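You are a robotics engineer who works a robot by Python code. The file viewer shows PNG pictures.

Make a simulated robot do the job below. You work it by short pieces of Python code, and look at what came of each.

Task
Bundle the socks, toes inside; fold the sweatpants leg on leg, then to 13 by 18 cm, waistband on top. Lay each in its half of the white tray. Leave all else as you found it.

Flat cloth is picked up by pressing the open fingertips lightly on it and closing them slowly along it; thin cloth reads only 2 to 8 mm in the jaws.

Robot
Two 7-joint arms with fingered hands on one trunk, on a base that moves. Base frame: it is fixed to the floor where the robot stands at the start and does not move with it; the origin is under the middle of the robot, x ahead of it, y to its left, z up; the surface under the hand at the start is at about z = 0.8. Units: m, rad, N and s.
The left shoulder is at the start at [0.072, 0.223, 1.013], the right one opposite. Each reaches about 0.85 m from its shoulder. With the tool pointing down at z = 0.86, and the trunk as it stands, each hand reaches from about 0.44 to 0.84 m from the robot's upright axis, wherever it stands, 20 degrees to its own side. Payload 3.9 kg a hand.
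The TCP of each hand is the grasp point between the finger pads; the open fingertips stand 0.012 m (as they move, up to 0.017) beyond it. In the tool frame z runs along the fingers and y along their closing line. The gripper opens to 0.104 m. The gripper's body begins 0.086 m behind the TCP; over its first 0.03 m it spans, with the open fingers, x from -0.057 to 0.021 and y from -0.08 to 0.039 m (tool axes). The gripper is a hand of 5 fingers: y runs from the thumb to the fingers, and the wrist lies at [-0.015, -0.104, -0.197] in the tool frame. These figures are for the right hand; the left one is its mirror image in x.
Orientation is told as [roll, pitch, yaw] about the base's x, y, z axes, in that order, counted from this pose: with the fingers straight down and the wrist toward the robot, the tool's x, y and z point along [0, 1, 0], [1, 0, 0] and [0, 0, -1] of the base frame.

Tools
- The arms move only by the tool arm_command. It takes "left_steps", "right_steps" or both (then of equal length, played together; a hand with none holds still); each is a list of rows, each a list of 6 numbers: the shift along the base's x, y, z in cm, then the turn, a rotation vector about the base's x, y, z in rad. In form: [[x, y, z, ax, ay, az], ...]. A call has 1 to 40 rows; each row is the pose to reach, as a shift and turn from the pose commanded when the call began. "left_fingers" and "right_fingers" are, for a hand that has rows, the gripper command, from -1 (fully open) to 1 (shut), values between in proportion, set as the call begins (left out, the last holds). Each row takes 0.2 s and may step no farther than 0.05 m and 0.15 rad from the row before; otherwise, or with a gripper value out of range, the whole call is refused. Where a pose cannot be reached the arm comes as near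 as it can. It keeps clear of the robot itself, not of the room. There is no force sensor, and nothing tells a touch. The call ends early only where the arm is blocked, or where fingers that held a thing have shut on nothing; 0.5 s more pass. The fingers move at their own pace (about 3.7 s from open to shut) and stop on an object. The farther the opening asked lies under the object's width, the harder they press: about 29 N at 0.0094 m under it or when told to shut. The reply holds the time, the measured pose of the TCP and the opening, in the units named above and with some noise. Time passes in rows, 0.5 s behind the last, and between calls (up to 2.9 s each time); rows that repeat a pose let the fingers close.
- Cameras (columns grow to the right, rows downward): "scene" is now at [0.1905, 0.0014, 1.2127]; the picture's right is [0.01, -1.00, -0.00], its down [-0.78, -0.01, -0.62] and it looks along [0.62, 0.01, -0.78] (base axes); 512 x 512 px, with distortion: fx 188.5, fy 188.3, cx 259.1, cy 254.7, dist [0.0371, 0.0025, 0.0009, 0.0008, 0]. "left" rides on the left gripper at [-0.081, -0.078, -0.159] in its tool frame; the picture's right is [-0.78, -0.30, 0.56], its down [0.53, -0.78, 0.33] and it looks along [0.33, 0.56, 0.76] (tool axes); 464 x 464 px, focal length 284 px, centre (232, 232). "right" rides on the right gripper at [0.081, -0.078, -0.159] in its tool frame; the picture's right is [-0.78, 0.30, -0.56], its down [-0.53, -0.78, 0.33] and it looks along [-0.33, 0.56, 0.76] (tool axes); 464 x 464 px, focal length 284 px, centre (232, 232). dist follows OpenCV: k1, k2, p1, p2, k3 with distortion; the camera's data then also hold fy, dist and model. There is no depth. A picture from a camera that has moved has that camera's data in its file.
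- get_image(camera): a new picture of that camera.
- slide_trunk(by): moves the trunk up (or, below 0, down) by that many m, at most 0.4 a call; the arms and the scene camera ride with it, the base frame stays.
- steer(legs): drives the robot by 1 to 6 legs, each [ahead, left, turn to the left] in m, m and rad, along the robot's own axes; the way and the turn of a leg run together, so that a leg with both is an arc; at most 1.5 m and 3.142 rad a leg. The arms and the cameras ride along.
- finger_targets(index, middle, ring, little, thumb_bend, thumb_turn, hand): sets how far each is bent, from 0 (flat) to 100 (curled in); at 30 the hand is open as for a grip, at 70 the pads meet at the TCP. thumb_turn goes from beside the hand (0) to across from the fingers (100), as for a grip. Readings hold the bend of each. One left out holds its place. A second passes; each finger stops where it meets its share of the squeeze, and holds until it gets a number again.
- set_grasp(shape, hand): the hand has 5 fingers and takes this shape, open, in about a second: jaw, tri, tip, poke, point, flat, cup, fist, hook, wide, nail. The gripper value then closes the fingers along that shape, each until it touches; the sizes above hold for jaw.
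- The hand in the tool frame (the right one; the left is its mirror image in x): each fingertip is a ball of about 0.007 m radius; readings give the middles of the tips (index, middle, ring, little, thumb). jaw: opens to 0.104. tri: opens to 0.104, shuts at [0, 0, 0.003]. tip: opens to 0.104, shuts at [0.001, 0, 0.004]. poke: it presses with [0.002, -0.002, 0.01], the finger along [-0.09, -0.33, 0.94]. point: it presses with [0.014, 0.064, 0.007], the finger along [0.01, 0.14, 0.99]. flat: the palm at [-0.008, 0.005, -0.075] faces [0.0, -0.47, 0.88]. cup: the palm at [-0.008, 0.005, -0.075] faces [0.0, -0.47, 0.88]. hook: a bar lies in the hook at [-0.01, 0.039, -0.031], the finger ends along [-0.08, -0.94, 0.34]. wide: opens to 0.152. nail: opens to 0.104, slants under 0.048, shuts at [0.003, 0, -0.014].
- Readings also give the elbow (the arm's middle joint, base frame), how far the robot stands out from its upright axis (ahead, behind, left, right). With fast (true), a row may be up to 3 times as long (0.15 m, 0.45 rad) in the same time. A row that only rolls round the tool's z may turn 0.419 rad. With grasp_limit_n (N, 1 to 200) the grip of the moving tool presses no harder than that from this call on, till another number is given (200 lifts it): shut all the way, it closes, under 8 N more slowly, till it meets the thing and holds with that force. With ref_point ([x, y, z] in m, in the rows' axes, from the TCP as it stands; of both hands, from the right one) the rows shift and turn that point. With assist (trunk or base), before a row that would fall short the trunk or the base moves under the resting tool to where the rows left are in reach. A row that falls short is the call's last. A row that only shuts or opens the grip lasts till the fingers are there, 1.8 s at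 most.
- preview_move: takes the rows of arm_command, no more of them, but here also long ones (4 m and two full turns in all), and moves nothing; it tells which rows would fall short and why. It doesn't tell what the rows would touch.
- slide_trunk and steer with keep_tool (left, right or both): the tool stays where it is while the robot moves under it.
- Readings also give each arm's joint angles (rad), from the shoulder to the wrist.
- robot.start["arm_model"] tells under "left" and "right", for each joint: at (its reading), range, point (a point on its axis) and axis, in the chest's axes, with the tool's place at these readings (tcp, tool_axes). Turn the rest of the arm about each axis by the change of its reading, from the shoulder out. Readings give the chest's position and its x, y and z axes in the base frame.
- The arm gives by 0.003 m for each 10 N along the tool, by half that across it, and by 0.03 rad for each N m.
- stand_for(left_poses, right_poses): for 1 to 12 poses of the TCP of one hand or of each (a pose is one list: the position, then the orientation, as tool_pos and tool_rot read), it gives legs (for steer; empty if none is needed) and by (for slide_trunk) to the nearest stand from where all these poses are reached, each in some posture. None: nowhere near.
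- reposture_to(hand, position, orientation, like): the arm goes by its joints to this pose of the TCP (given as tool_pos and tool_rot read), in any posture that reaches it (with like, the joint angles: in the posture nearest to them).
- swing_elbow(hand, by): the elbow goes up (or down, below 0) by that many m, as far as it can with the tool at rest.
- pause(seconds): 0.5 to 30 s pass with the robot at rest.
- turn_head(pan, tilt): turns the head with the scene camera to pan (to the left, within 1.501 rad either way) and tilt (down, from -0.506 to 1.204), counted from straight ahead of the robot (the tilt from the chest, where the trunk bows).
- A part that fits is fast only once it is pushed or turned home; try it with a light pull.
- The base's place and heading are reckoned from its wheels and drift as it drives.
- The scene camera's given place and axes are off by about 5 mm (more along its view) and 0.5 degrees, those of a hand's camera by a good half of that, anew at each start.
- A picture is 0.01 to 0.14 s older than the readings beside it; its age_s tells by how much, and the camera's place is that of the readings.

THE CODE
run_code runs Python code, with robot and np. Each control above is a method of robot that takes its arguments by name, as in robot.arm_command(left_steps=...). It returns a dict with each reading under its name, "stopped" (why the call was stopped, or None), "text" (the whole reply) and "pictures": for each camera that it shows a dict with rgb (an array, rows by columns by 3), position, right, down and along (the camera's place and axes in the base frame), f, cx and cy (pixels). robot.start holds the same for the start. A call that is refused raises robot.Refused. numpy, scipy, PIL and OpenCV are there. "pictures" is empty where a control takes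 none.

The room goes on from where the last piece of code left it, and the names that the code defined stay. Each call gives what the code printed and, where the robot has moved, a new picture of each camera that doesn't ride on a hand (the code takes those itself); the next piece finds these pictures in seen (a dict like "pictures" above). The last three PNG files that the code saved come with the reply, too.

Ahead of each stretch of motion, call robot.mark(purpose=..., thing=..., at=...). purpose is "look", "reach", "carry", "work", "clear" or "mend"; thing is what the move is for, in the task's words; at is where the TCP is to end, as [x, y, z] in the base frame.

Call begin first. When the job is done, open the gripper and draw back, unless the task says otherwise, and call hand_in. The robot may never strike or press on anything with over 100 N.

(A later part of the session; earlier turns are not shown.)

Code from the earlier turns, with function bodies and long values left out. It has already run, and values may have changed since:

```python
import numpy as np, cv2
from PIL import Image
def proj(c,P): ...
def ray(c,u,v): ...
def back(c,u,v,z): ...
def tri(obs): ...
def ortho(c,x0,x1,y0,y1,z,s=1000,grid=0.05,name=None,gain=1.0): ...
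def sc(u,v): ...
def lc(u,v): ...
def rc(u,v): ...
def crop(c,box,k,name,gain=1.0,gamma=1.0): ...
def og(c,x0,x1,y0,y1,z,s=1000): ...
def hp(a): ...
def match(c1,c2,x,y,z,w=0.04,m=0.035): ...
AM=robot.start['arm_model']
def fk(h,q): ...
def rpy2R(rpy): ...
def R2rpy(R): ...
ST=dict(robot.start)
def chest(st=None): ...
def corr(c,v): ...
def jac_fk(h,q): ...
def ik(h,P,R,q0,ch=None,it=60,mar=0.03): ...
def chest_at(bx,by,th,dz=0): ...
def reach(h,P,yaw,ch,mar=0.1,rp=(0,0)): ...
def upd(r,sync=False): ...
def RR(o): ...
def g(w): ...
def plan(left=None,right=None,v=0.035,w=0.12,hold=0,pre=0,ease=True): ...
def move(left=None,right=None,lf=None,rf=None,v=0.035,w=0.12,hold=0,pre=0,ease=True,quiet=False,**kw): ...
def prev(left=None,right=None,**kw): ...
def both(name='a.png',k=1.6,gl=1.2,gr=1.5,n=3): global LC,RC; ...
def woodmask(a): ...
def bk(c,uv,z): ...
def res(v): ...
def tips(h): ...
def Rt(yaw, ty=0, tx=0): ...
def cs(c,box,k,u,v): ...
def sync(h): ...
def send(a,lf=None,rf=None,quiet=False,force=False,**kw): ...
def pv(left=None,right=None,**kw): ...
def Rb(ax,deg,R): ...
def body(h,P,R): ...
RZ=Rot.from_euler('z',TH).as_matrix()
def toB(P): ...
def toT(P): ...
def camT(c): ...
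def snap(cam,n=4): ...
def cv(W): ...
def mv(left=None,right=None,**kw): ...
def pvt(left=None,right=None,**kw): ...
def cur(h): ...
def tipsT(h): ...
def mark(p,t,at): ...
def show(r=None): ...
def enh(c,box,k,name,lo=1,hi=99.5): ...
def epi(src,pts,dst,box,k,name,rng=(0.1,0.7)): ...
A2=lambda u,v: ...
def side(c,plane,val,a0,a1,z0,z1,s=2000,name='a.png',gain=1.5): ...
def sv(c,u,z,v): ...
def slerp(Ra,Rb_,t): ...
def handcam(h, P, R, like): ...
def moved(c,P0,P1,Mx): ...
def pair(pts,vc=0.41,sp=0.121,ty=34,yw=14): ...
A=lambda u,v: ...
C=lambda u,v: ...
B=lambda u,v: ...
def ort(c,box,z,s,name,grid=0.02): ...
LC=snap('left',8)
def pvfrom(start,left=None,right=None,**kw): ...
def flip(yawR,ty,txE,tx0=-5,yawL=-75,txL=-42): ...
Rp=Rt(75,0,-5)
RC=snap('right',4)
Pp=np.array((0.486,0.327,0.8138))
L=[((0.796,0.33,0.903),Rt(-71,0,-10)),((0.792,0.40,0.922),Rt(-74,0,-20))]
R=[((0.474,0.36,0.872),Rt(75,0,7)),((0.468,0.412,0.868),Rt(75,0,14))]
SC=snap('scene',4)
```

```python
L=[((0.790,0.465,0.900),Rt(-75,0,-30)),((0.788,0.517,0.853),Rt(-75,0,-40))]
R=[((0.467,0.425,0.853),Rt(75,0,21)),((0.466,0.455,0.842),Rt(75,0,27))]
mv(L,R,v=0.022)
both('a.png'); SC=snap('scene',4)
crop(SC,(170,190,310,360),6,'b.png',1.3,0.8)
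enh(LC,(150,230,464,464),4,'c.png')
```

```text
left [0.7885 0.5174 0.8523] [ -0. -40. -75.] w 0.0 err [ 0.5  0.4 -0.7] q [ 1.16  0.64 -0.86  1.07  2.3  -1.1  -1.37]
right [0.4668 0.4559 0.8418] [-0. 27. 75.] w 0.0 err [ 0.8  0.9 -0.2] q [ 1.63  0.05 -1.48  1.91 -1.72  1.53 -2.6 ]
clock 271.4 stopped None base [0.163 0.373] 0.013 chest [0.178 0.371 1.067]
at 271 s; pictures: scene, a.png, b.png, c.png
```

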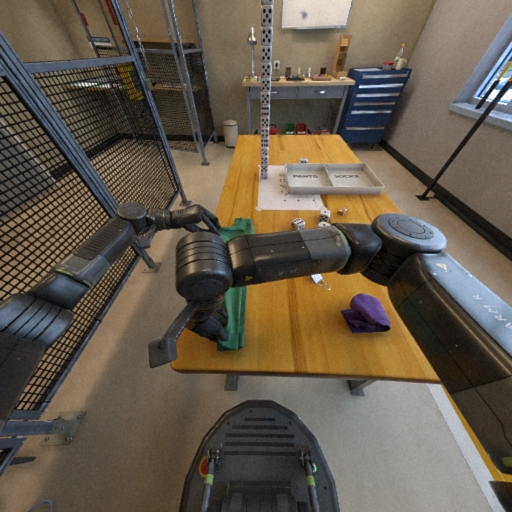

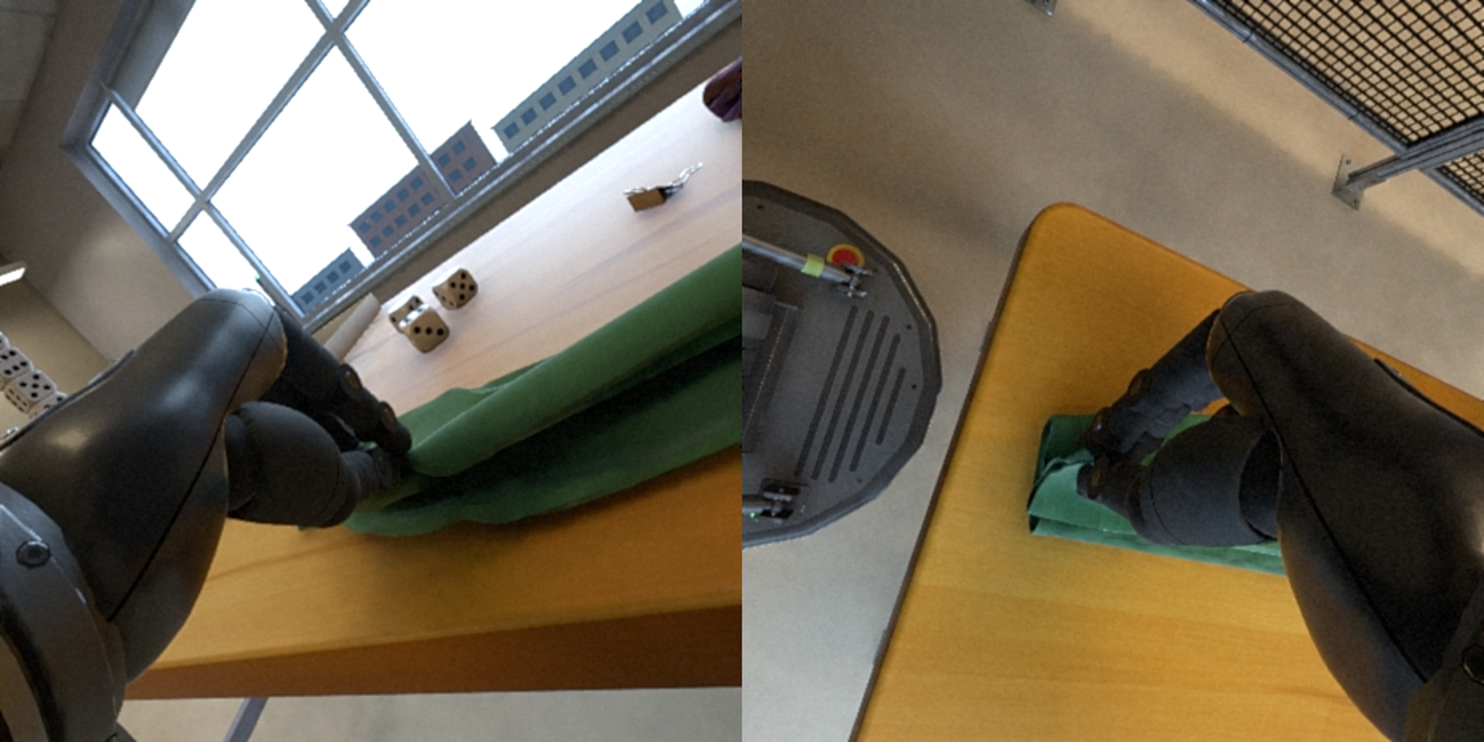

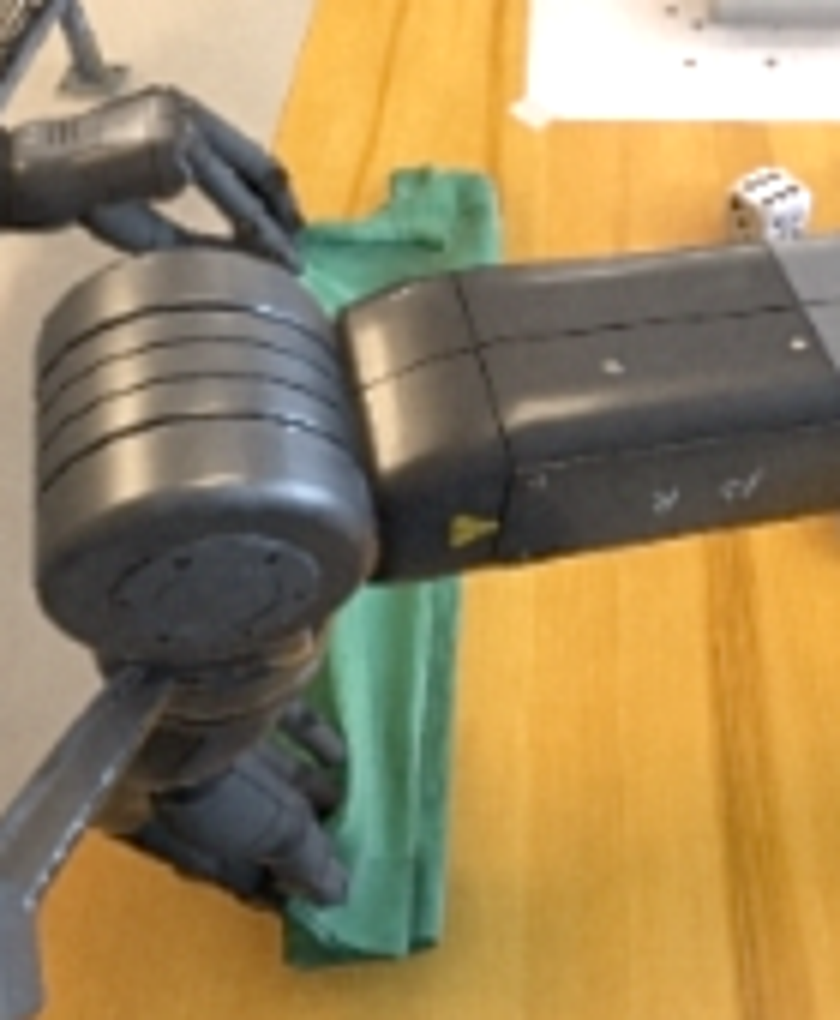

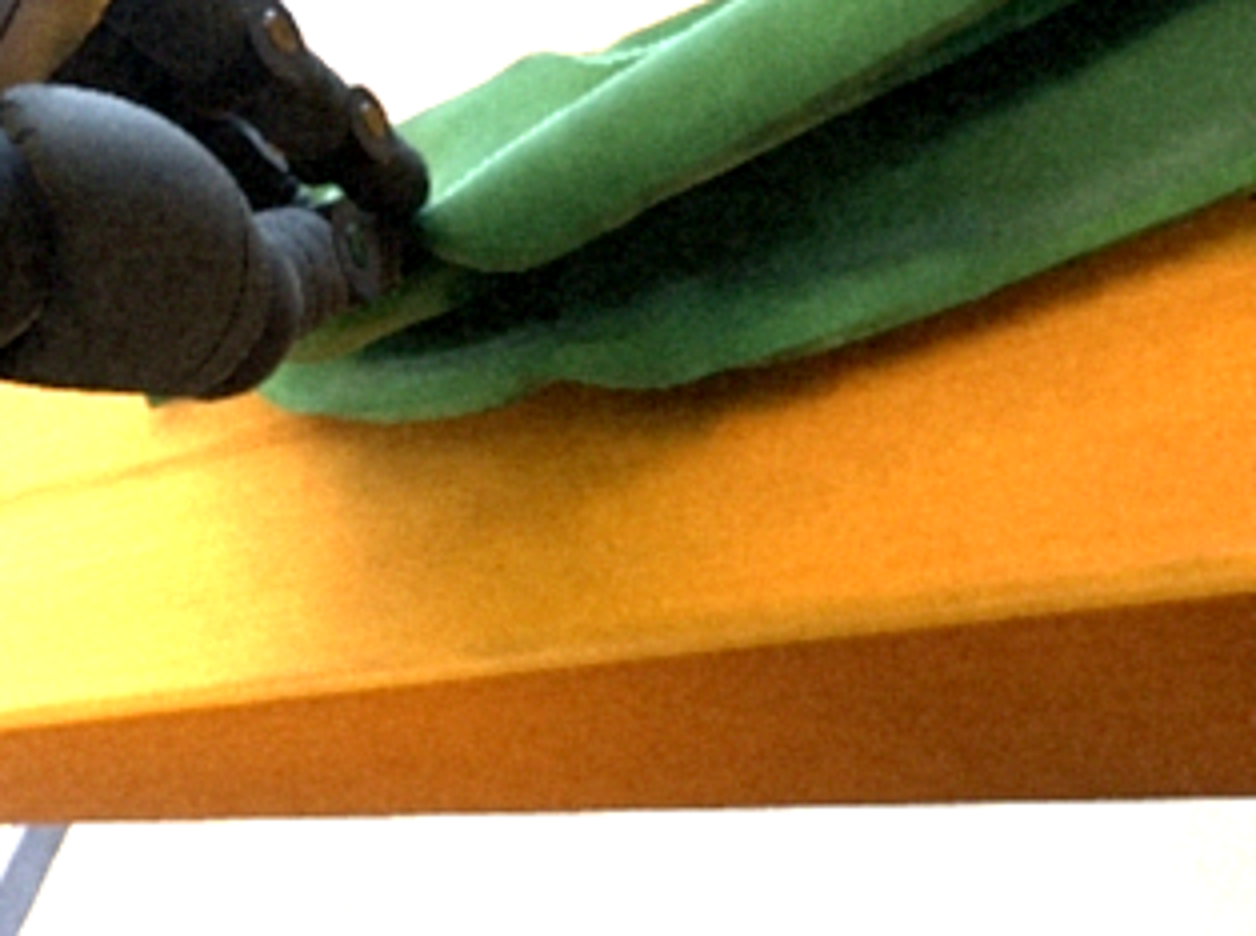

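```python
for p in [(300,410),(400,420),(550,382),(650,388),(800,352),(1000,290),(1250,197),(155,405)]:
    c,u,v=cs(LC,(150,230),4,*p); print(p,np.round(back(c,u,v,0.802),3))
print(LC['position'],tipsT('left'),tipsT('right'))
ort(SC,(0.40,1.0,0.3,0.65),0.805,1600,'a.png',grid=0.05)
ort(RC,(0.42,0.62,0.36,0.56),0.805,4000,'b.png',grid=0.02)
```

```text
(300, 410) [0.854 0.499 0.802]
(400, 420) [0.819 0.512 0.802]
(550, 382) [0.783 0.513 0.802]
(650, 388) [0.761 0.521 0.802]
(800, 352) [0.735 0.522 0.802]
(1000, 290) [0.706 0.521 0.802]
(1250, 197) [0.675 0.516 0.802]
(155, 405) [0.92  0.479 0.802]
[0.66855869 0.65651489 0.92305972] [[0.782 0.511 0.85 ]
 [0.803 0.517 0.85 ]
 [0.816 0.524 0.852]
 [0.827 0.534 0.862]
 [0.791 0.52  0.847]] [[0.462 0.461 0.834]
 [0.477 0.456 0.837]
 [0.494 0.448 0.842]
 [0.509 0.452 0.852]
 [0.465 0.449 0.841]]
at 271 s; pictures: a.png, b.png
```

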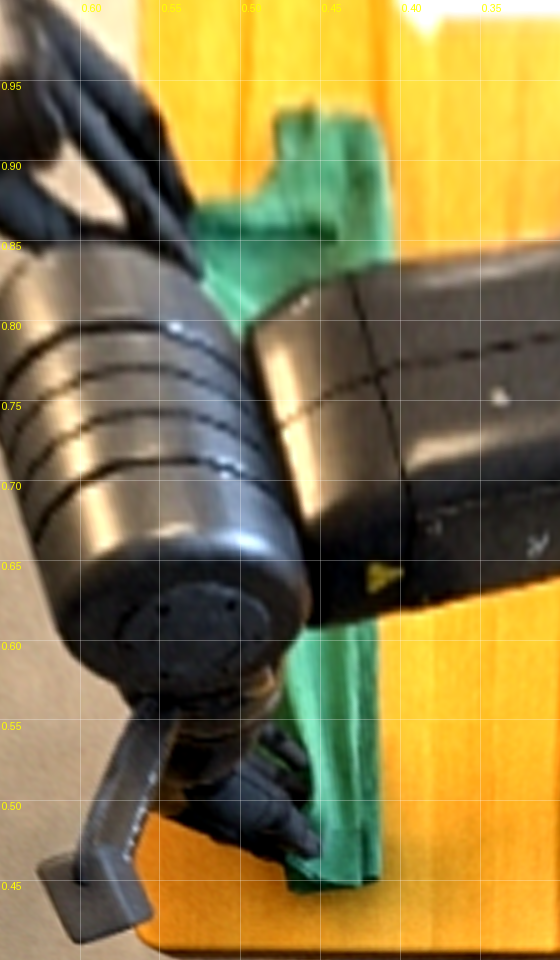

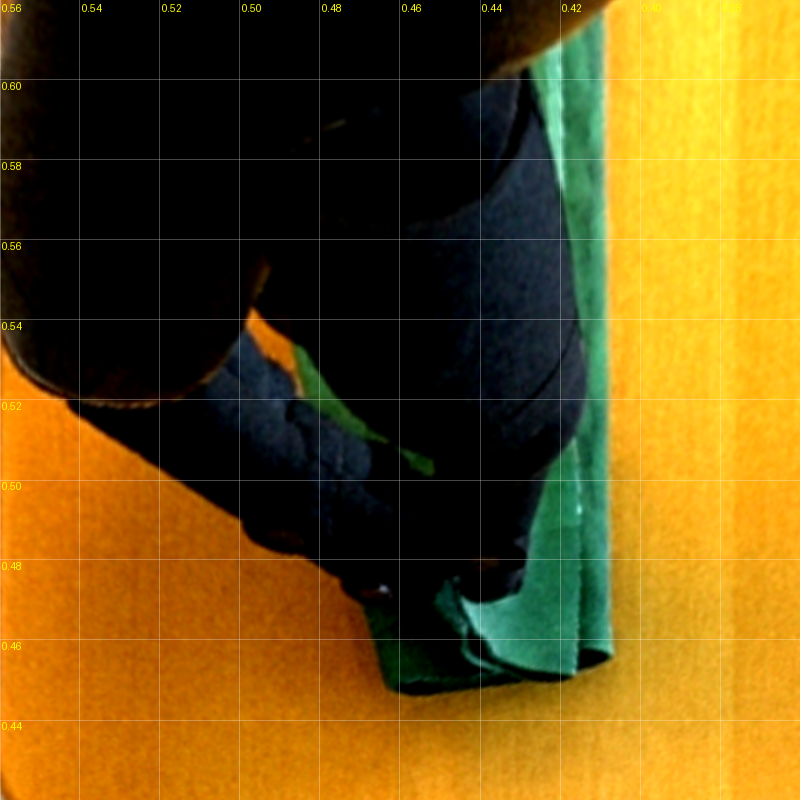

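```python
L=[((0.783,0.531,0.837),Rt(-75,0,-42)),((0.779,0.529,0.822),Rt(-75,0,-43))]
R=[((0.464,0.466,0.832),Rt(75,0,29)),((0.462,0.463,0.821),Rt(75,0,30))]
mv(L,R,v=0.012)
both('a.png'); SC=snap('scene',4)
crop(SC,(170,190,310,360),6,'b.png',1.3,0.8)
enh(LC,(150,180,464,400),4,'c.png')
```

```text
left [0.78   0.5296 0.8219] [  0. -43. -75.] w 0.0 err [ 1.   0.6 -0.1] q [ 1.07  0.63 -0.8   1.03  2.33 -1.13 -1.48]
right [0.4632 0.4638 0.8211] [ 0. 30. 75.] w 0.0 err [1.2 0.8 0.1] q [ 1.61 -0.01 -1.53  1.84 -1.73  1.54 -2.6 ]
clock 272.9 stopped None base [0.163 0.373] 0.013 chest [0.178 0.371 1.067]
at 273 s; pictures: scene, a.png, b.png, c.png
```

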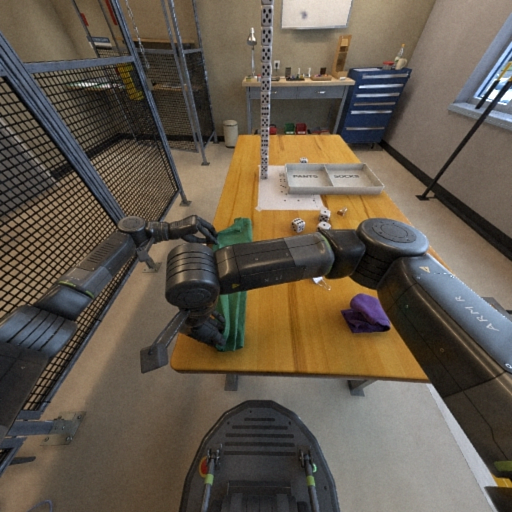

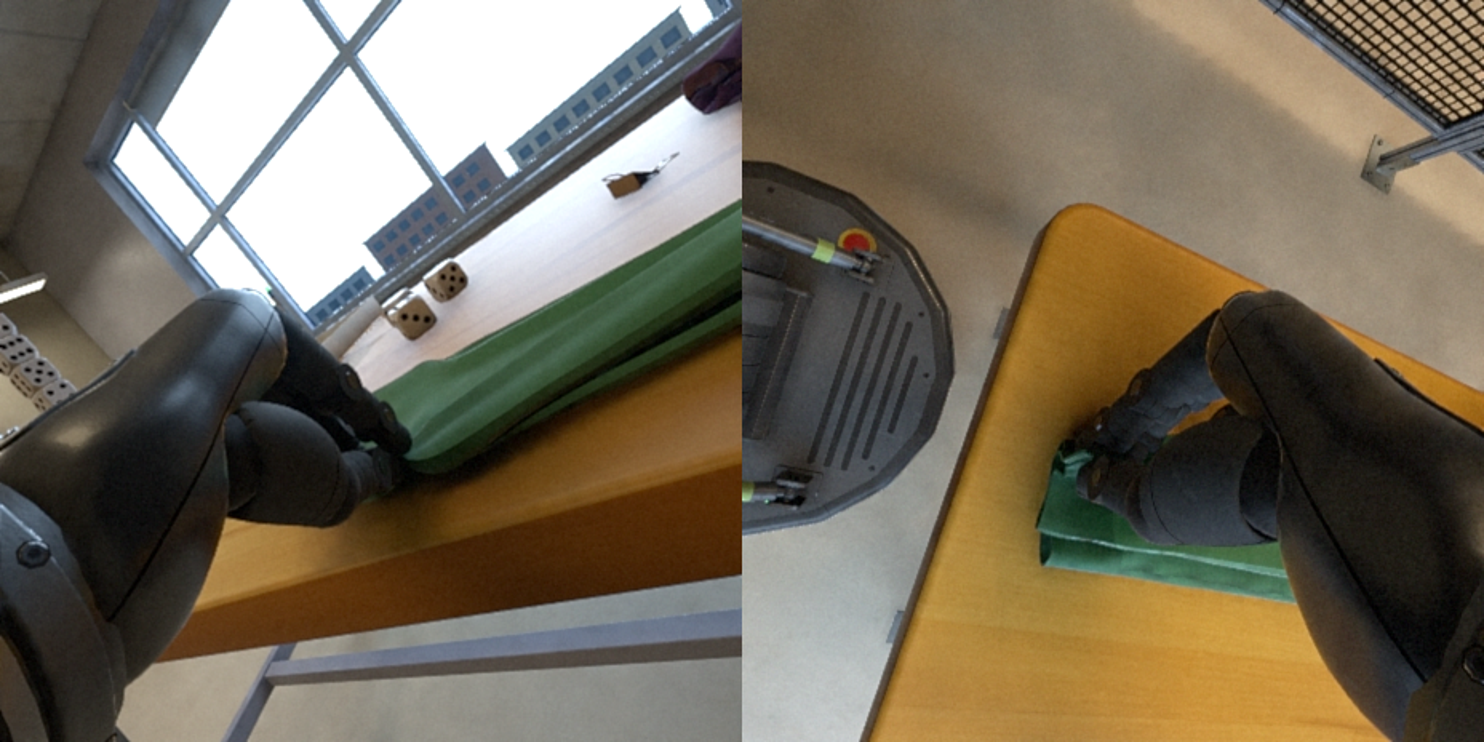

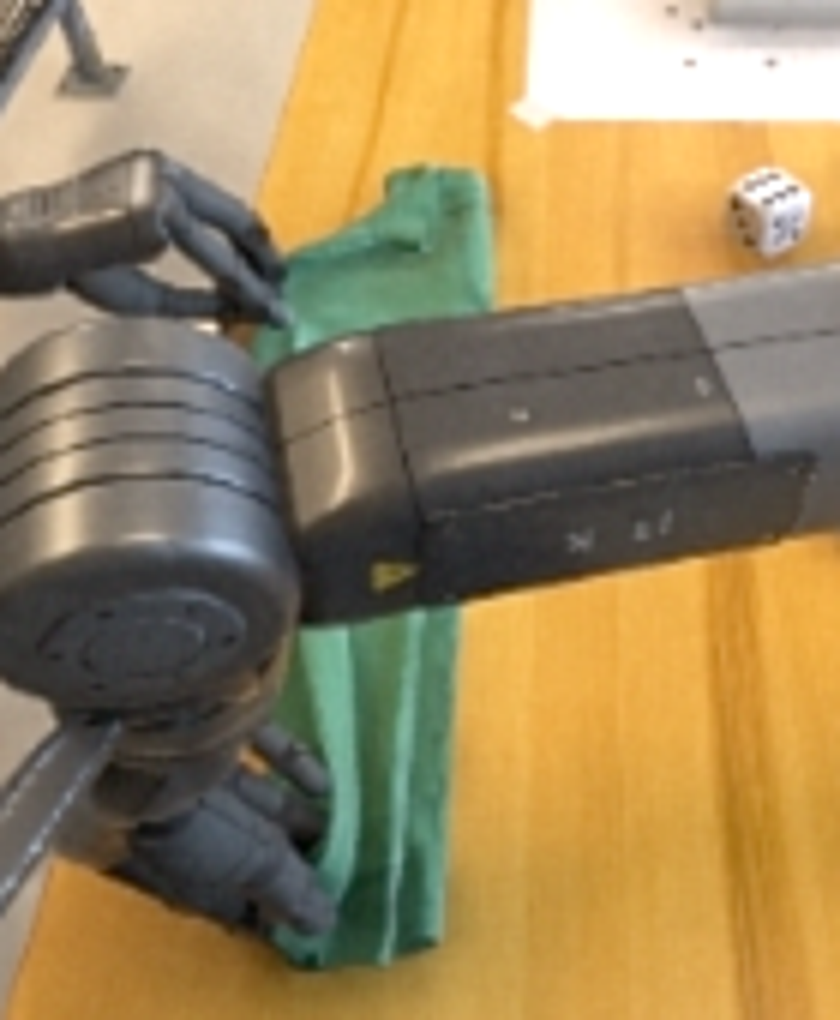

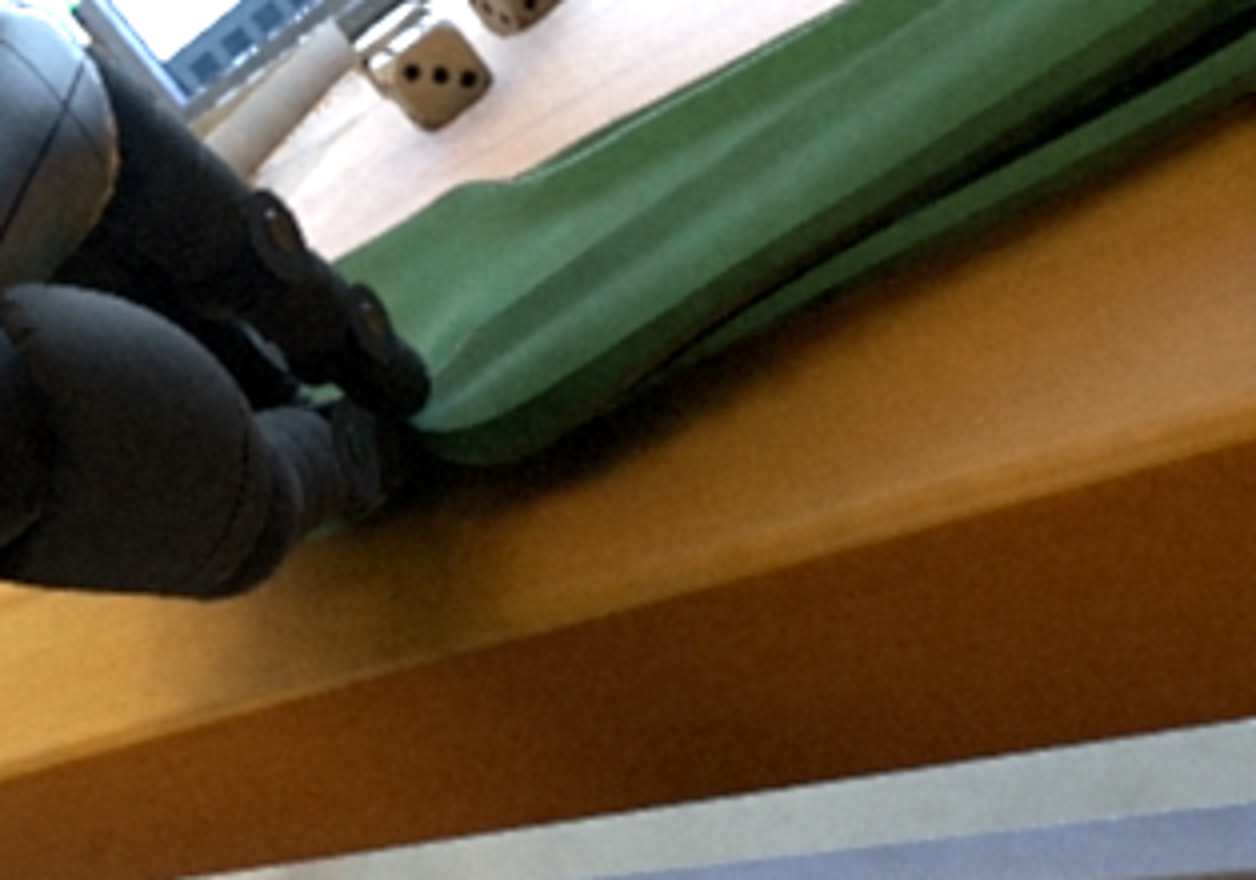

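```python
def chk(h,path,du=0,dv=0,dz=0,q0=None,verbose=False):
    cp,cR=chest(); cp=cp+toB((du,dv,0))+np.array([0,0,dz])
    q=np.array(q0 if q0 is not None else AM[h]['at']); out=[]
    for P,R in path:
        q,e=ik(h,toB(P),RZ@R,q,(cp,cR),it=120)
        w=cR.T@(toB(np.array(P)+R@np.array([-0.015 if h=='right' else 0.015,-0.104,-0.197]))-cp)
        out.append(f"{e*1000:.0f}/w({w[0]:.2f},{w[1]:.2f})")
        if verbose: print(np.round(q,2),round(e,4))
    return ' '.join(out)
for h,yaw in (('left',-10),('left',-25),('right',10),('right',25)):
    path=[((0.455,0.44,0.813),Rt(yaw,0,-12)),((0.50,0.44,0.87),Rt(yaw,0,0)),((0.575,0.44,0.905),Rt(yaw,0,12)),((0.64,0.44,0.87),Rt(yaw,0,24)),((0.675,0.44,0.83),Rt(yaw,0,33))]
    for du in (0,-0.08,-0.12,-0.16):
        print('cuff',h,yaw,du,chk(h,path,du))
for h,yaw in (('left',-10),('left',-25),('right',10),('right',25)):
    path=[((0.92,0.445,0.815),Rt(yaw,0,15)),((0.85,0.445,0.90),Rt(yaw,0,0)),((0.745,0.445,0.96),Rt(yaw,0,-12)),((0.64,0.445,0.90),Rt(yaw,0,-24)),((0.58,0.445,0.84),Rt(yaw,0,-35))]
    for du in (0.08,0.04,0,-0.08):
        print('waist',h,yaw,du,chk(h,path,du))
```

```text
cuff left -10 0 64/w(0.15,0.11) 17/w(0.22,0.10) 0/w(0.33,0.09) 0/w(0.44,0.08) 0/w(0.52,0.08)
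cuff left -10 -0.08 12/w(0.23,0.11) 0/w(0.30,0.10) 0/w(0.41,0.09) 0/w(0.52,0.08) 0/w(0.60,0.08)
cuff left -10 -0.12 0/w(0.27,0.11) 0/w(0.34,0.10) 0/w(0.45,0.09) 0/w(0.56,0.08) 0/w(0.63,0.08)
cuff left -10 -0.16 0/w(0.31,0.11) 0/w(0.38,0.10) 0/w(0.49,0.09) 0/w(0.60,0.08) 24/w(0.67,0.08)
cuff left -25 0 76/w(0.17,0.14) 18/w(0.23,0.12) 0/w(0.34,0.11) 0/w(0.45,0.09) 0/w(0.52,0.07)
cuff left -25 -0.08 15/w(0.24,0.14) 0/w(0.31,0.12) 0/w(0.42,0.11) 0/w(0.53,0.09) 0/w(0.60,0.07)
cuff left -25 -0.12 0/w(0.28,0.14) 0/w(0.35,0.12) 0/w(0.46,0.10) 0/w(0.56,0.08) 0/w(0.64,0.07)
cuff left -25 -0.16 0/w(0.32,0.14) 0/w(0.39,0.12) 0/w(0.49,0.10) 0/w(0.60,0.08) 28/w(0.68,0.07)
cuff right 10 0 0/w(0.15,0.03) 0/w(0.22,0.03) 0/w(0.33,0.04) 0/w(0.44,0.05) 0/w(0.52,0.05)
cuff right 10 -0.08 0/w(0.23,0.03) 0/w(0.30,0.03) 0/w(0.41,0.04) 0/w(0.52,0.05) 0/w(0.59,0.05)
cuff right 10 -0.12 0/w(0.27,0.03) 0/w(0.34,0.03) 0/w(0.45,0.04) 0/w(0.56,0.05) 33/w(0.63,0.05)
cuff right 10 -0.16 0/w(0.31,0.03) 0/w(0.38,0.03) 0/w(0.49,0.04) 2/w(0.60,0.05) 61/w(0.67,0.05)
cuff right 25 0 0/w(0.16,-0.01) 0/w(0.23,0.01) 0/w(0.34,0.03) 0/w(0.45,0.05) 0/w(0.52,0.06)
cuff right 25 -0.08 0/w(0.24,-0.01) 0/w(0.31,0.01) 0/w(0.42,0.03) 0/w(0.52,0.05) 1/w(0.60,0.06)
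cuff right 25 -0.12 0/w(0.28,-0.01) 0/w(0.35,0.01) 0/w(0.45,0.03) 0/w(0.56,0.04) 30/w(0.64,0.06)
cuff right 25 -0.16 0/w(0.32,-0.01) 0/w(0.39,0.01) 0/w(0.49,0.03) 7/w(0.60,0.04) 60/w(0.68,0.06)
waist left -10 0.08 0/w(0.61,0.09) 0/w(0.48,0.10) 0/w(0.34,0.11) 34/w(0.21,0.12) 56/w(0.15,0.12)
waist left -10 0.04 1/w(0.65,0.09) 0/w(0.52,0.10) 0/w(0.38,0.11) 2/w(0.25,0.12) 36/w(0.19,0.12)
waist left -10 0 35/w(0.69,0.09) 0/w(0.56,0.10) 0/w(0.41,0.11) 0/w(0.29,0.12) 9/w(0.23,0.12)
waist left -10 -0.08 102/w(0.77,0.09) 0/w(0.64,0.10) 0/w(0.49,0.11) 0/w(0.37,0.12) 0/w(0.31,0.12)
waist left -25 0.08 0/w(0.62,0.10) 0/w(0.49,0.13) 0/w(0.35,0.15) 35/w(0.23,0.16) 68/w(0.17,0.17)
waist left -25 0.04 28/w(0.66,0.10) 0/w(0.53,0.13) 0/w(0.39,0.14) 0/w(0.27,0.16) 41/w(0.21,0.17)
waist left -25 0 39/w(0.70,0.10) 0/w(0.57,0.13) 0/w(0.43,0.14) 0/w(0.31,0.16) 10/w(0.25,0.17)
waist left -25 -0.08 106/w(0.78,0.10) 5/w(0.65,0.13) 0/w(0.51,0.14) 0/w(0.39,0.16) 0/w(0.33,0.17)
waist right 10 0.08 24/w(0.61,0.05) 0/w(0.48,0.04) 0/w(0.34,0.03) 0/w(0.21,0.03) 0/w(0.15,0.02)
waist right 10 0.04 44/w(0.65,0.05) 0/w(0.52,0.04) 0/w(0.37,0.03) 0/w(0.25,0.03) 0/w(0.19,0.02)
waist right 10 0 80/w(0.69,0.05) 0/w(0.56,0.04) 0/w(0.41,0.03) 0/w(0.29,0.03) 0/w(0.23,0.02)
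waist right 10 -0.08 132/w(0.77,0.05) 41/w(0.64,0.04) 86/w(0.49,0.03) 213/w(0.37,0.03) 291/w(0.31,0.02)
waist right 25 0.08 10/w(0.62,0.04) 0/w(0.49,0.01) 0/w(0.35,-0.00) 0/w(0.23,-0.02) 0/w(0.17,-0.02)
waist right 25 0.04 40/w(0.66,0.03) 0/w(0.53,0.01) 0/w(0.39,-0.00) 0/w(0.27,-0.02) 0/w(0.21,-0.02)
waist right 25 0 71/w(0.70,0.03) 0/w(0.57,0.01) 0/w(0.43,-0.00) 0/w(0.31,-0.02) 0/w(0.25,-0.02)
waist right 25 -0.08 141/w(0.78,0.03) 35/w(0.65,0.01) 0/w(0.51,-0.00) 0/w(0.39,-0.02) 19/w(0.32,-0.03)
at 273 s; pictures: none, as the robot has not moved
```

```python
mv([((0.779,0.524,0.820),Rt(-75,0,-43))],[((0.463,0.453,0.8195),Rt(75,0,30))],v=0.006,ease=False,quiet=True)
mark('clear','sweatpants',(0.70,0.56,0.93))
L=[((0.779,0.526,0.8255),Rt(-75,0,-43),0.002),((0.772,0.562,0.833),Rt(-75,0,-43),0.018),((0.74,0.58,0.88),Rt(-62,0,-33)),((0.70,0.57,0.93),Rt(-45,0,-20)),((0.66,0.55,0.94),Rt(-30,0,-12))]
R=[((0.463,0.456,0.826),Rt(75,0,30),0.002),((0.462,0.474,0.848),Rt(75,0,28),0.018),((0.48,0.43,0.895),Rt(68,0,20)),((0.53,0.30,0.92),Rt(55,0,8)),((0.58,0.17,0.93),Rt(40,0,0))]
pvt(L,R,v=0.045,w=0.14)
mv(L,R,lf=0.026,rf=0.024,v=0.045,w=0.14)
both('a.png'); SC=snap('scene',6)
crop(SC,(190,190,310,370),5.5,'b.png',1.3,0.8)
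ort(SC,(0.40,1.0,0.3,0.65),0.805,1800,'c.png',grid=0.05)
```

```text
18 rows: every row is in reach
left [0.6615 0.5499 0.9401] [  0. -12. -30.] w 0.0278 err [ 1.5 -0.1  0.1] q [ 1.52  1.09 -1.15  2.15  1.19 -1.07  0.57]
right [0.5809 0.1704 0.93  ] [ 0.  0. 40.] w 0.0242 err [0.9 0.4 0. ] q [ 1.49  1.2  -1.05  2.26 -1.67  1.25 -2.77]
clock 279.0 stopped None base [0.163 0.373] 0.013 chest [0.176 0.369 1.068]
at 279 s; pictures: scene, a.png, b.png, c.png
```

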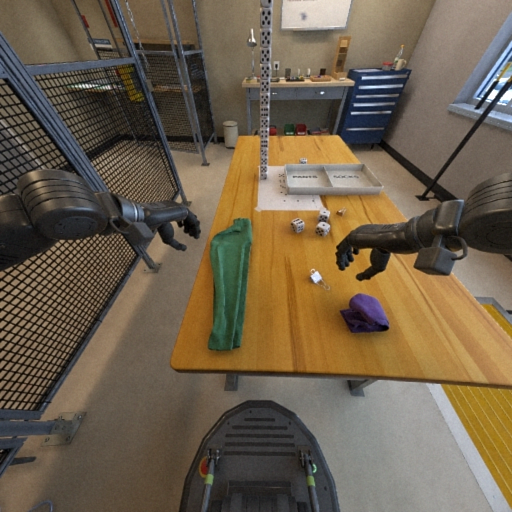

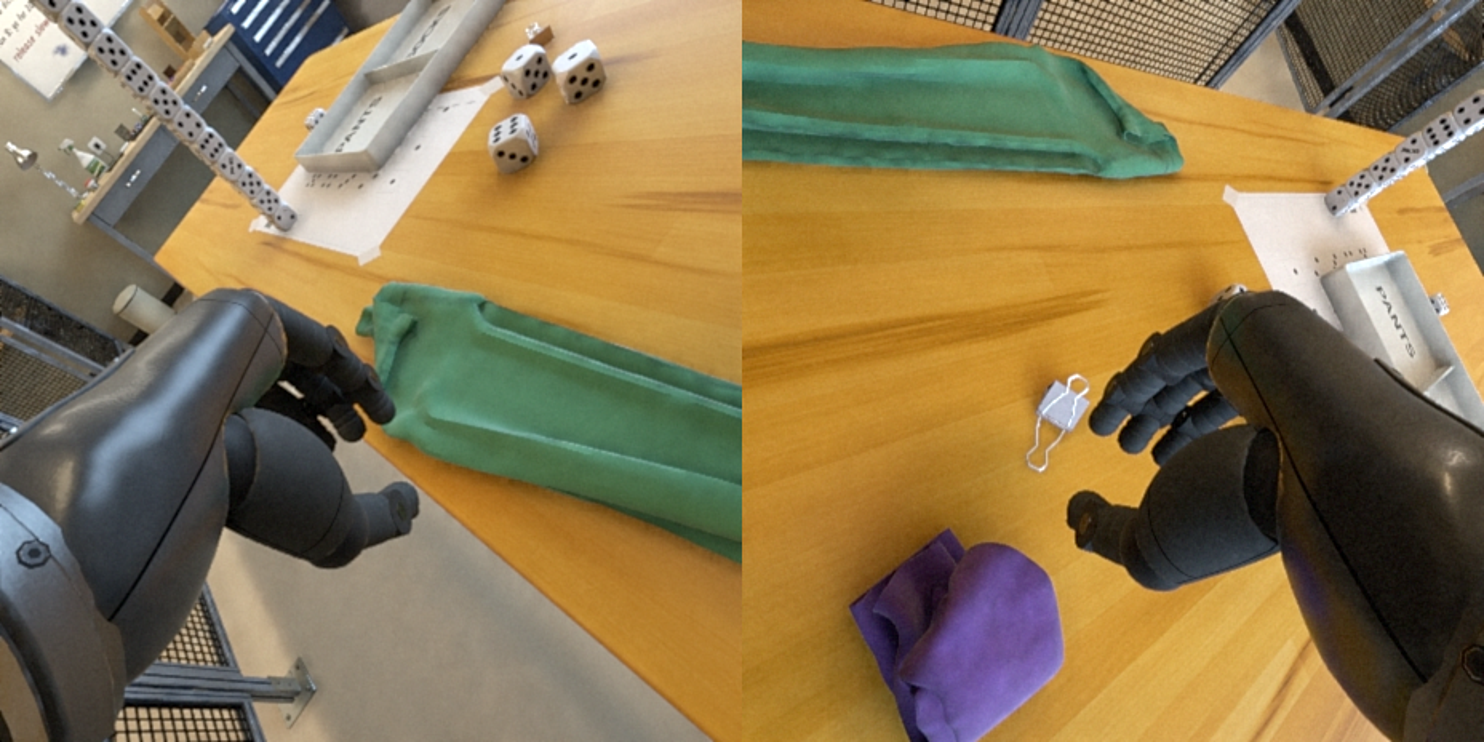

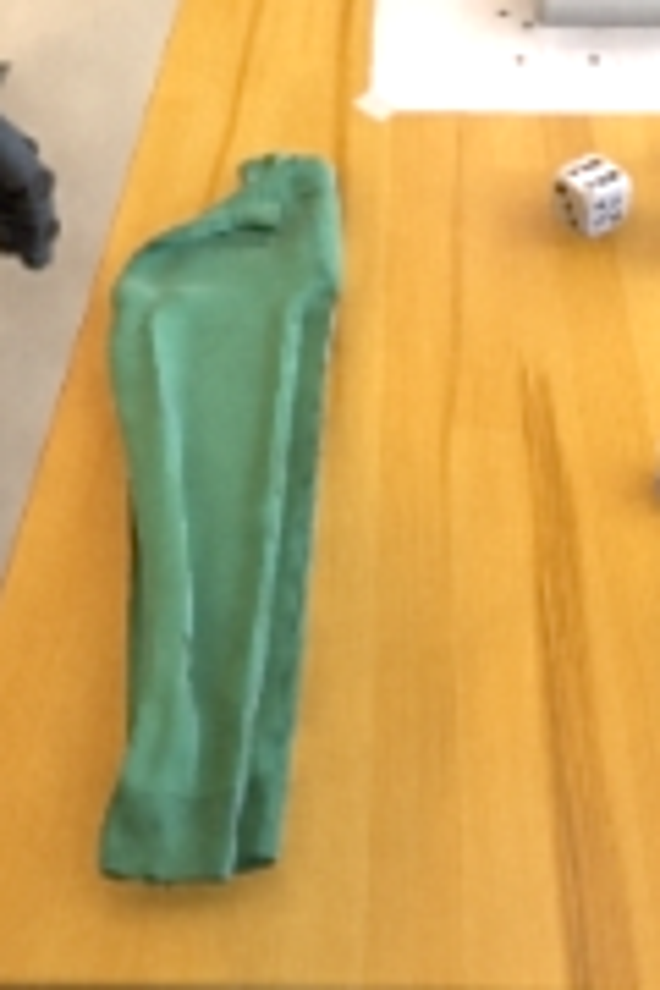

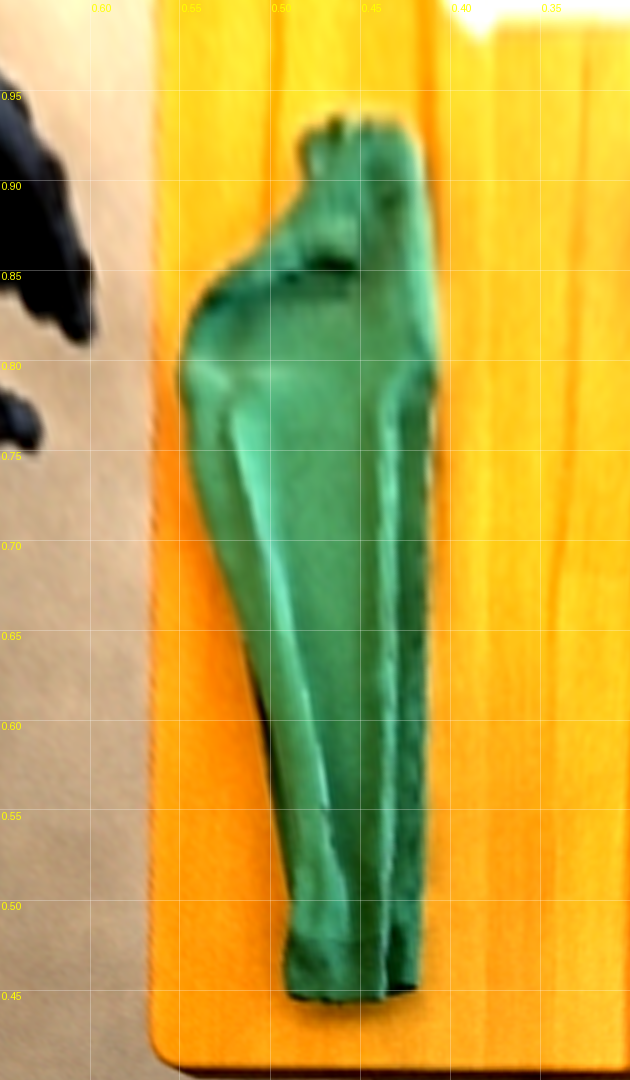

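```python
LC=snap('left',8); RC=snap('right',8)
enh(LC,(210,160,330,290),8,'a.png')
enh(RC,(150,10,290,130),7,'b.png')
a=ort(LC,(0.70,0.96,0.38,0.58),0.808,3000,None,grid=0.02); b=ort(RC,(0.70,0.96,0.38,0.58),0.808,3000,None,grid=0.02)
Image.fromarray(np.hstack([np.array(a),np.array(b)])).save('c.png')
```

```text
at 279 s; pictures: a.png, b.png, c.png
```

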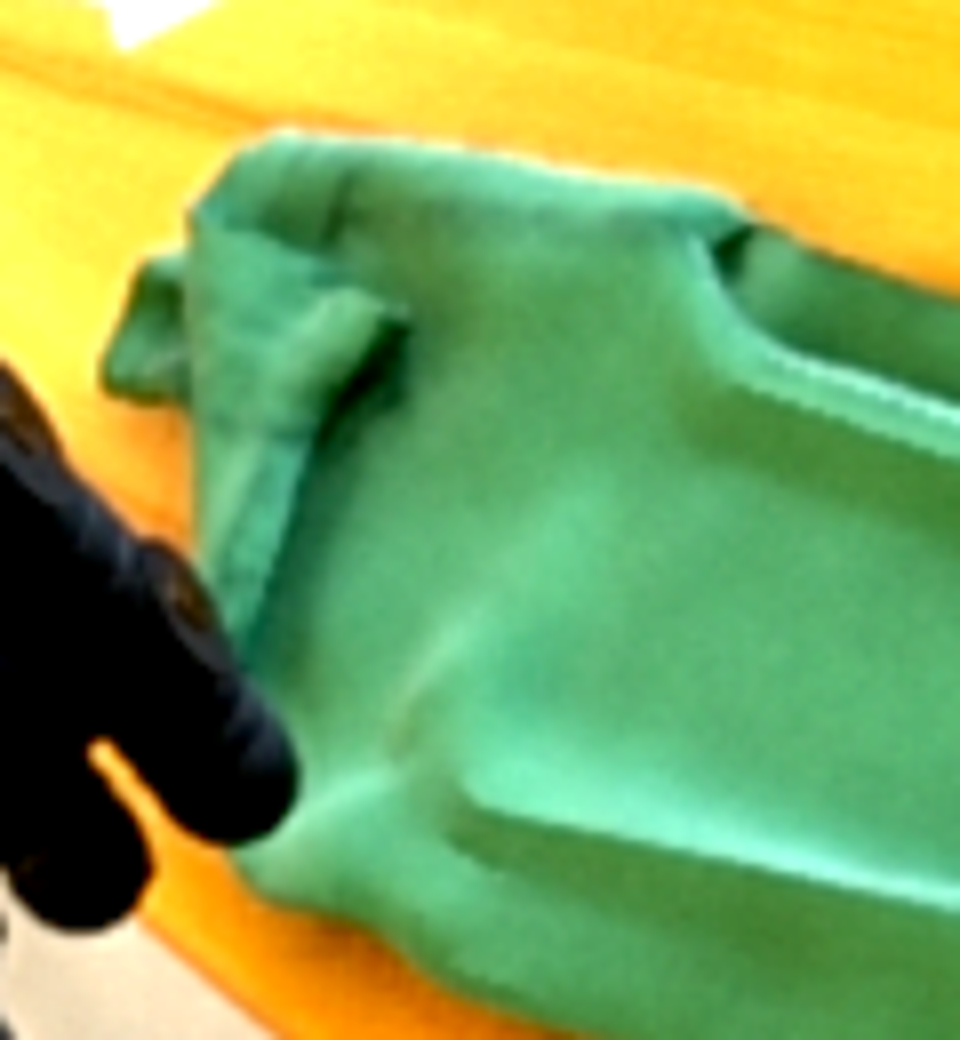

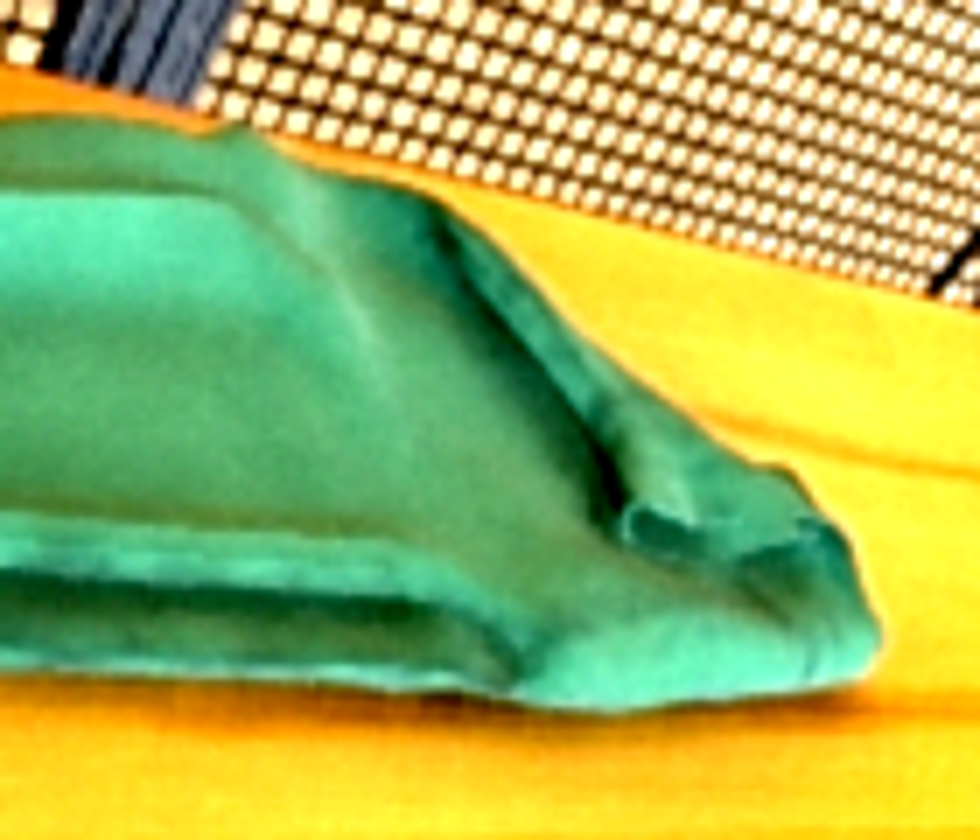

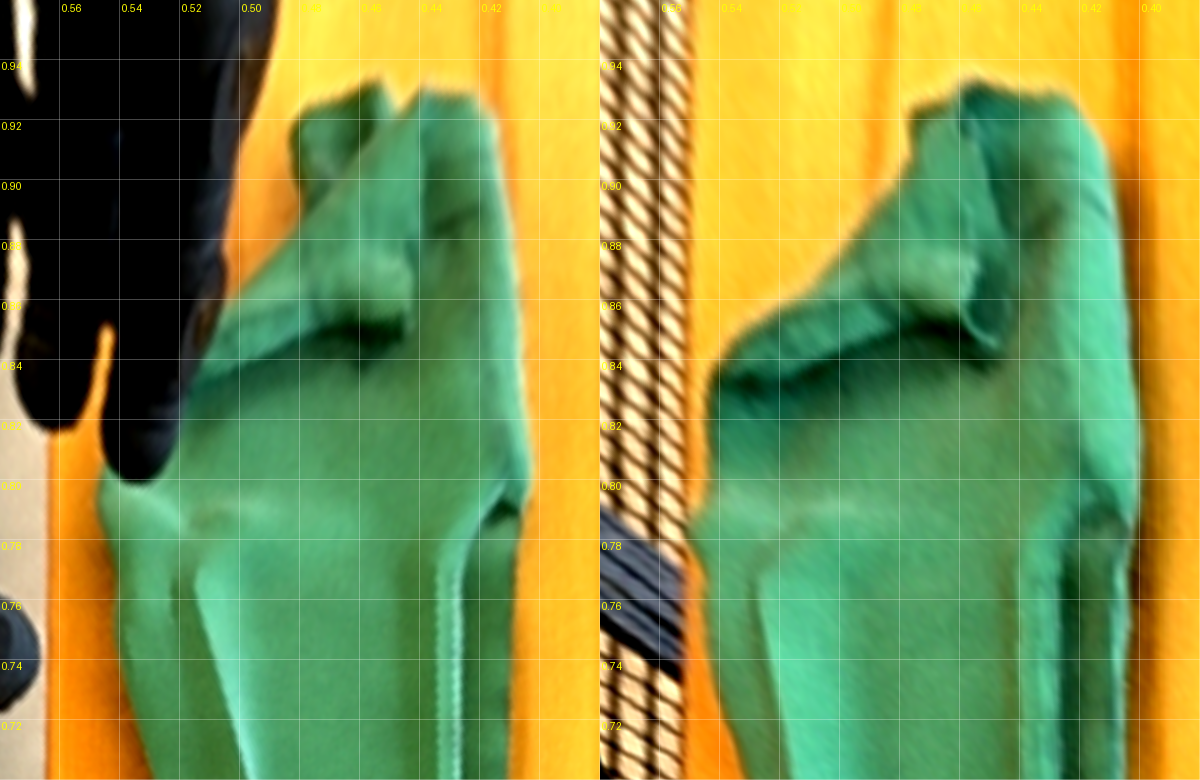

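```python
b1=(210,160);b2=(150,10)
for n,a,b in [('tip',(395,312),(625,515)),('top end',(345,292),(690,512)),('band seam',(315,435),(600,430)),('crease far',(192,215),(835,535)),('crotch',(745,228),(520,680)),('low corner',(105,375),(785,468)),('under tip',(405,330),(622,545))]:
    P,e=tri([cs(LC,b1,8,*a),cs(RC,b2,7,*b)]); print(n,np.round(P,4),e)
for yaw in (-30,-15,0,15):
  for tx0,tx1 in ((-15,5),(-10,10)):
    path=[((0.80,0.48,0.88),Rt(yaw,0,tx0)),((0.857,0.458,0.822),Rt(yaw,0,tx0)),((0.885,0.48,0.862),Rt(yaw,0,0)),((0.915,0.505,0.83),Rt(yaw,0,tx1)),((0.935,0.52,0.86),Rt(yaw,0,tx1))]
    print(yaw,tx0,tx1,chk('left',path,0,q0=ST['left_joint angles']))
```

```text
tip [0.8398 0.4475 0.8168] [array([0.8, 0.7]), array([ 0.9, -0.4])]
top end [0.8569 0.4471 0.8186] [array([-0.4, -0.4]), array([-0.4,  0.2])]
band seam [0.8457 0.4733 0.8134] [array([-0.4, -0.4]), array([-0.4,  0.2])]
crease far [0.9089 0.4444 0.8203] [array([0.2, 0.2]), array([ 0.3, -0.1])]
crotch [0.7903 0.4075 0.8074] [array([0.1, 0.1]), array([ 0.1, -0. ])]
low corner [0.9247 0.4791 0.8048] [array([-0.3, -0.2]), array([-0.3,  0.2])]
under tip [0.8453 0.447  0.8079] [array([0.7, 0.6]), array([ 0.8, -0.4])]
-30 -15 5 0/w(0.50,0.20) 0/w(0.56,0.17) 0/w(0.62,0.17) 5/w(0.67,0.19) 26/w(0.68,0.20)
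-30 -10 10 0/w(0.51,0.19) 0/w(0.57,0.17) 0/w(0.62,0.17) 20/w(0.68,0.18) 38/w(0.70,0.19)
-15 -15 5 0/w(0.48,0.16) 0/w(0.55,0.14) 0/w(0.61,0.15) 0/w(0.66,0.17) 15/w(0.67,0.18)
-15 -10 10 0/w(0.49,0.16) 0/w(0.56,0.13) 0/w(0.61,0.15) 14/w(0.67,0.16) 32/w(0.69,0.18)
0 -15 5 0/w(0.47,0.12) 0/w(0.54,0.10) 0/w(0.60,0.12) 0/w(0.65,0.15) 8/w(0.67,0.16)
0 -10 10 0/w(0.48,0.12) 0/w(0.55,0.10) 0/w(0.60,0.12) 8/w(0.67,0.15) 27/w(0.68,0.16)
15 -15 5 0/w(0.47,0.08) 0/w(0.54,0.06) 0/w(0.60,0.09) 0/w(0.65,0.12) 11/w(0.66,0.14)
15 -10 10 0/w(0.48,0.09) 0/w(0.55,0.06) 0/w(0.60,0.09) 10/w(0.67,0.13) 27/w(0.68,0.14)
at 279 s; pictures: none, as the robot has not moved
```

```python
Rp=Rt(8,0,-12)
mark('reach','sweatpants waist corner',(0.852,0.458,0.824))
w=[((0.79,0.485,0.89),Rt(-5,0,-12)),((0.848,0.458,0.85),Rp,0.025),((0.852,0.458,0.827),Rp,0.014)]
pvt(w+[((0.875,0.48,0.857),Rt(22,0,-3)),((0.902,0.507,0.828),Rt(35,0,6)),((0.925,0.53,0.825),Rt(35,0,4))])
mv(w,lf=0.036)
print(tipsT('left'))
LC=snap('left',4); RC=snap('right',4)
crop(LC,(170,190,370,370),5,'a.png',1.3,0.8); crop(RC,(150,10,290,130),7,'b.png',1.5,0.8)
```

```text
17 rows: left hand would fall short: row 17 (row 17: the arm is stretched; short by 0.014 m and 0.017 rad; the last pose is in reach with the trunk moved by -0.15 m; with assist the robot looks for a place from which the rows are in reach)
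left [0.8528 0.4577 0.8271] [  0. -12.   8.] w 0.0367 err [ 0.8 -0.3  0.1] q [ 1.47  0.35 -1.36  1.35  0.53 -1.26  1.21]
right [0.5806 0.1698 0.9292] [ 0.  0. 40.] w 0.0242 err [ 0.6 -0.2 -0.8] q [ 1.49  1.2  -1.05  2.26 -1.67  1.25 -2.77]
clock 282.3 stopped None base [0.163 0.373] 0.013 chest [0.178 0.368 1.068]
[[0.879 0.456 0.827]
 [0.876 0.472 0.828]
 [0.873 0.488 0.833]
 [0.87  0.504 0.844]
 [0.828 0.455 0.819]]
at 282 s; pictures: scene, a.png, b.png
```

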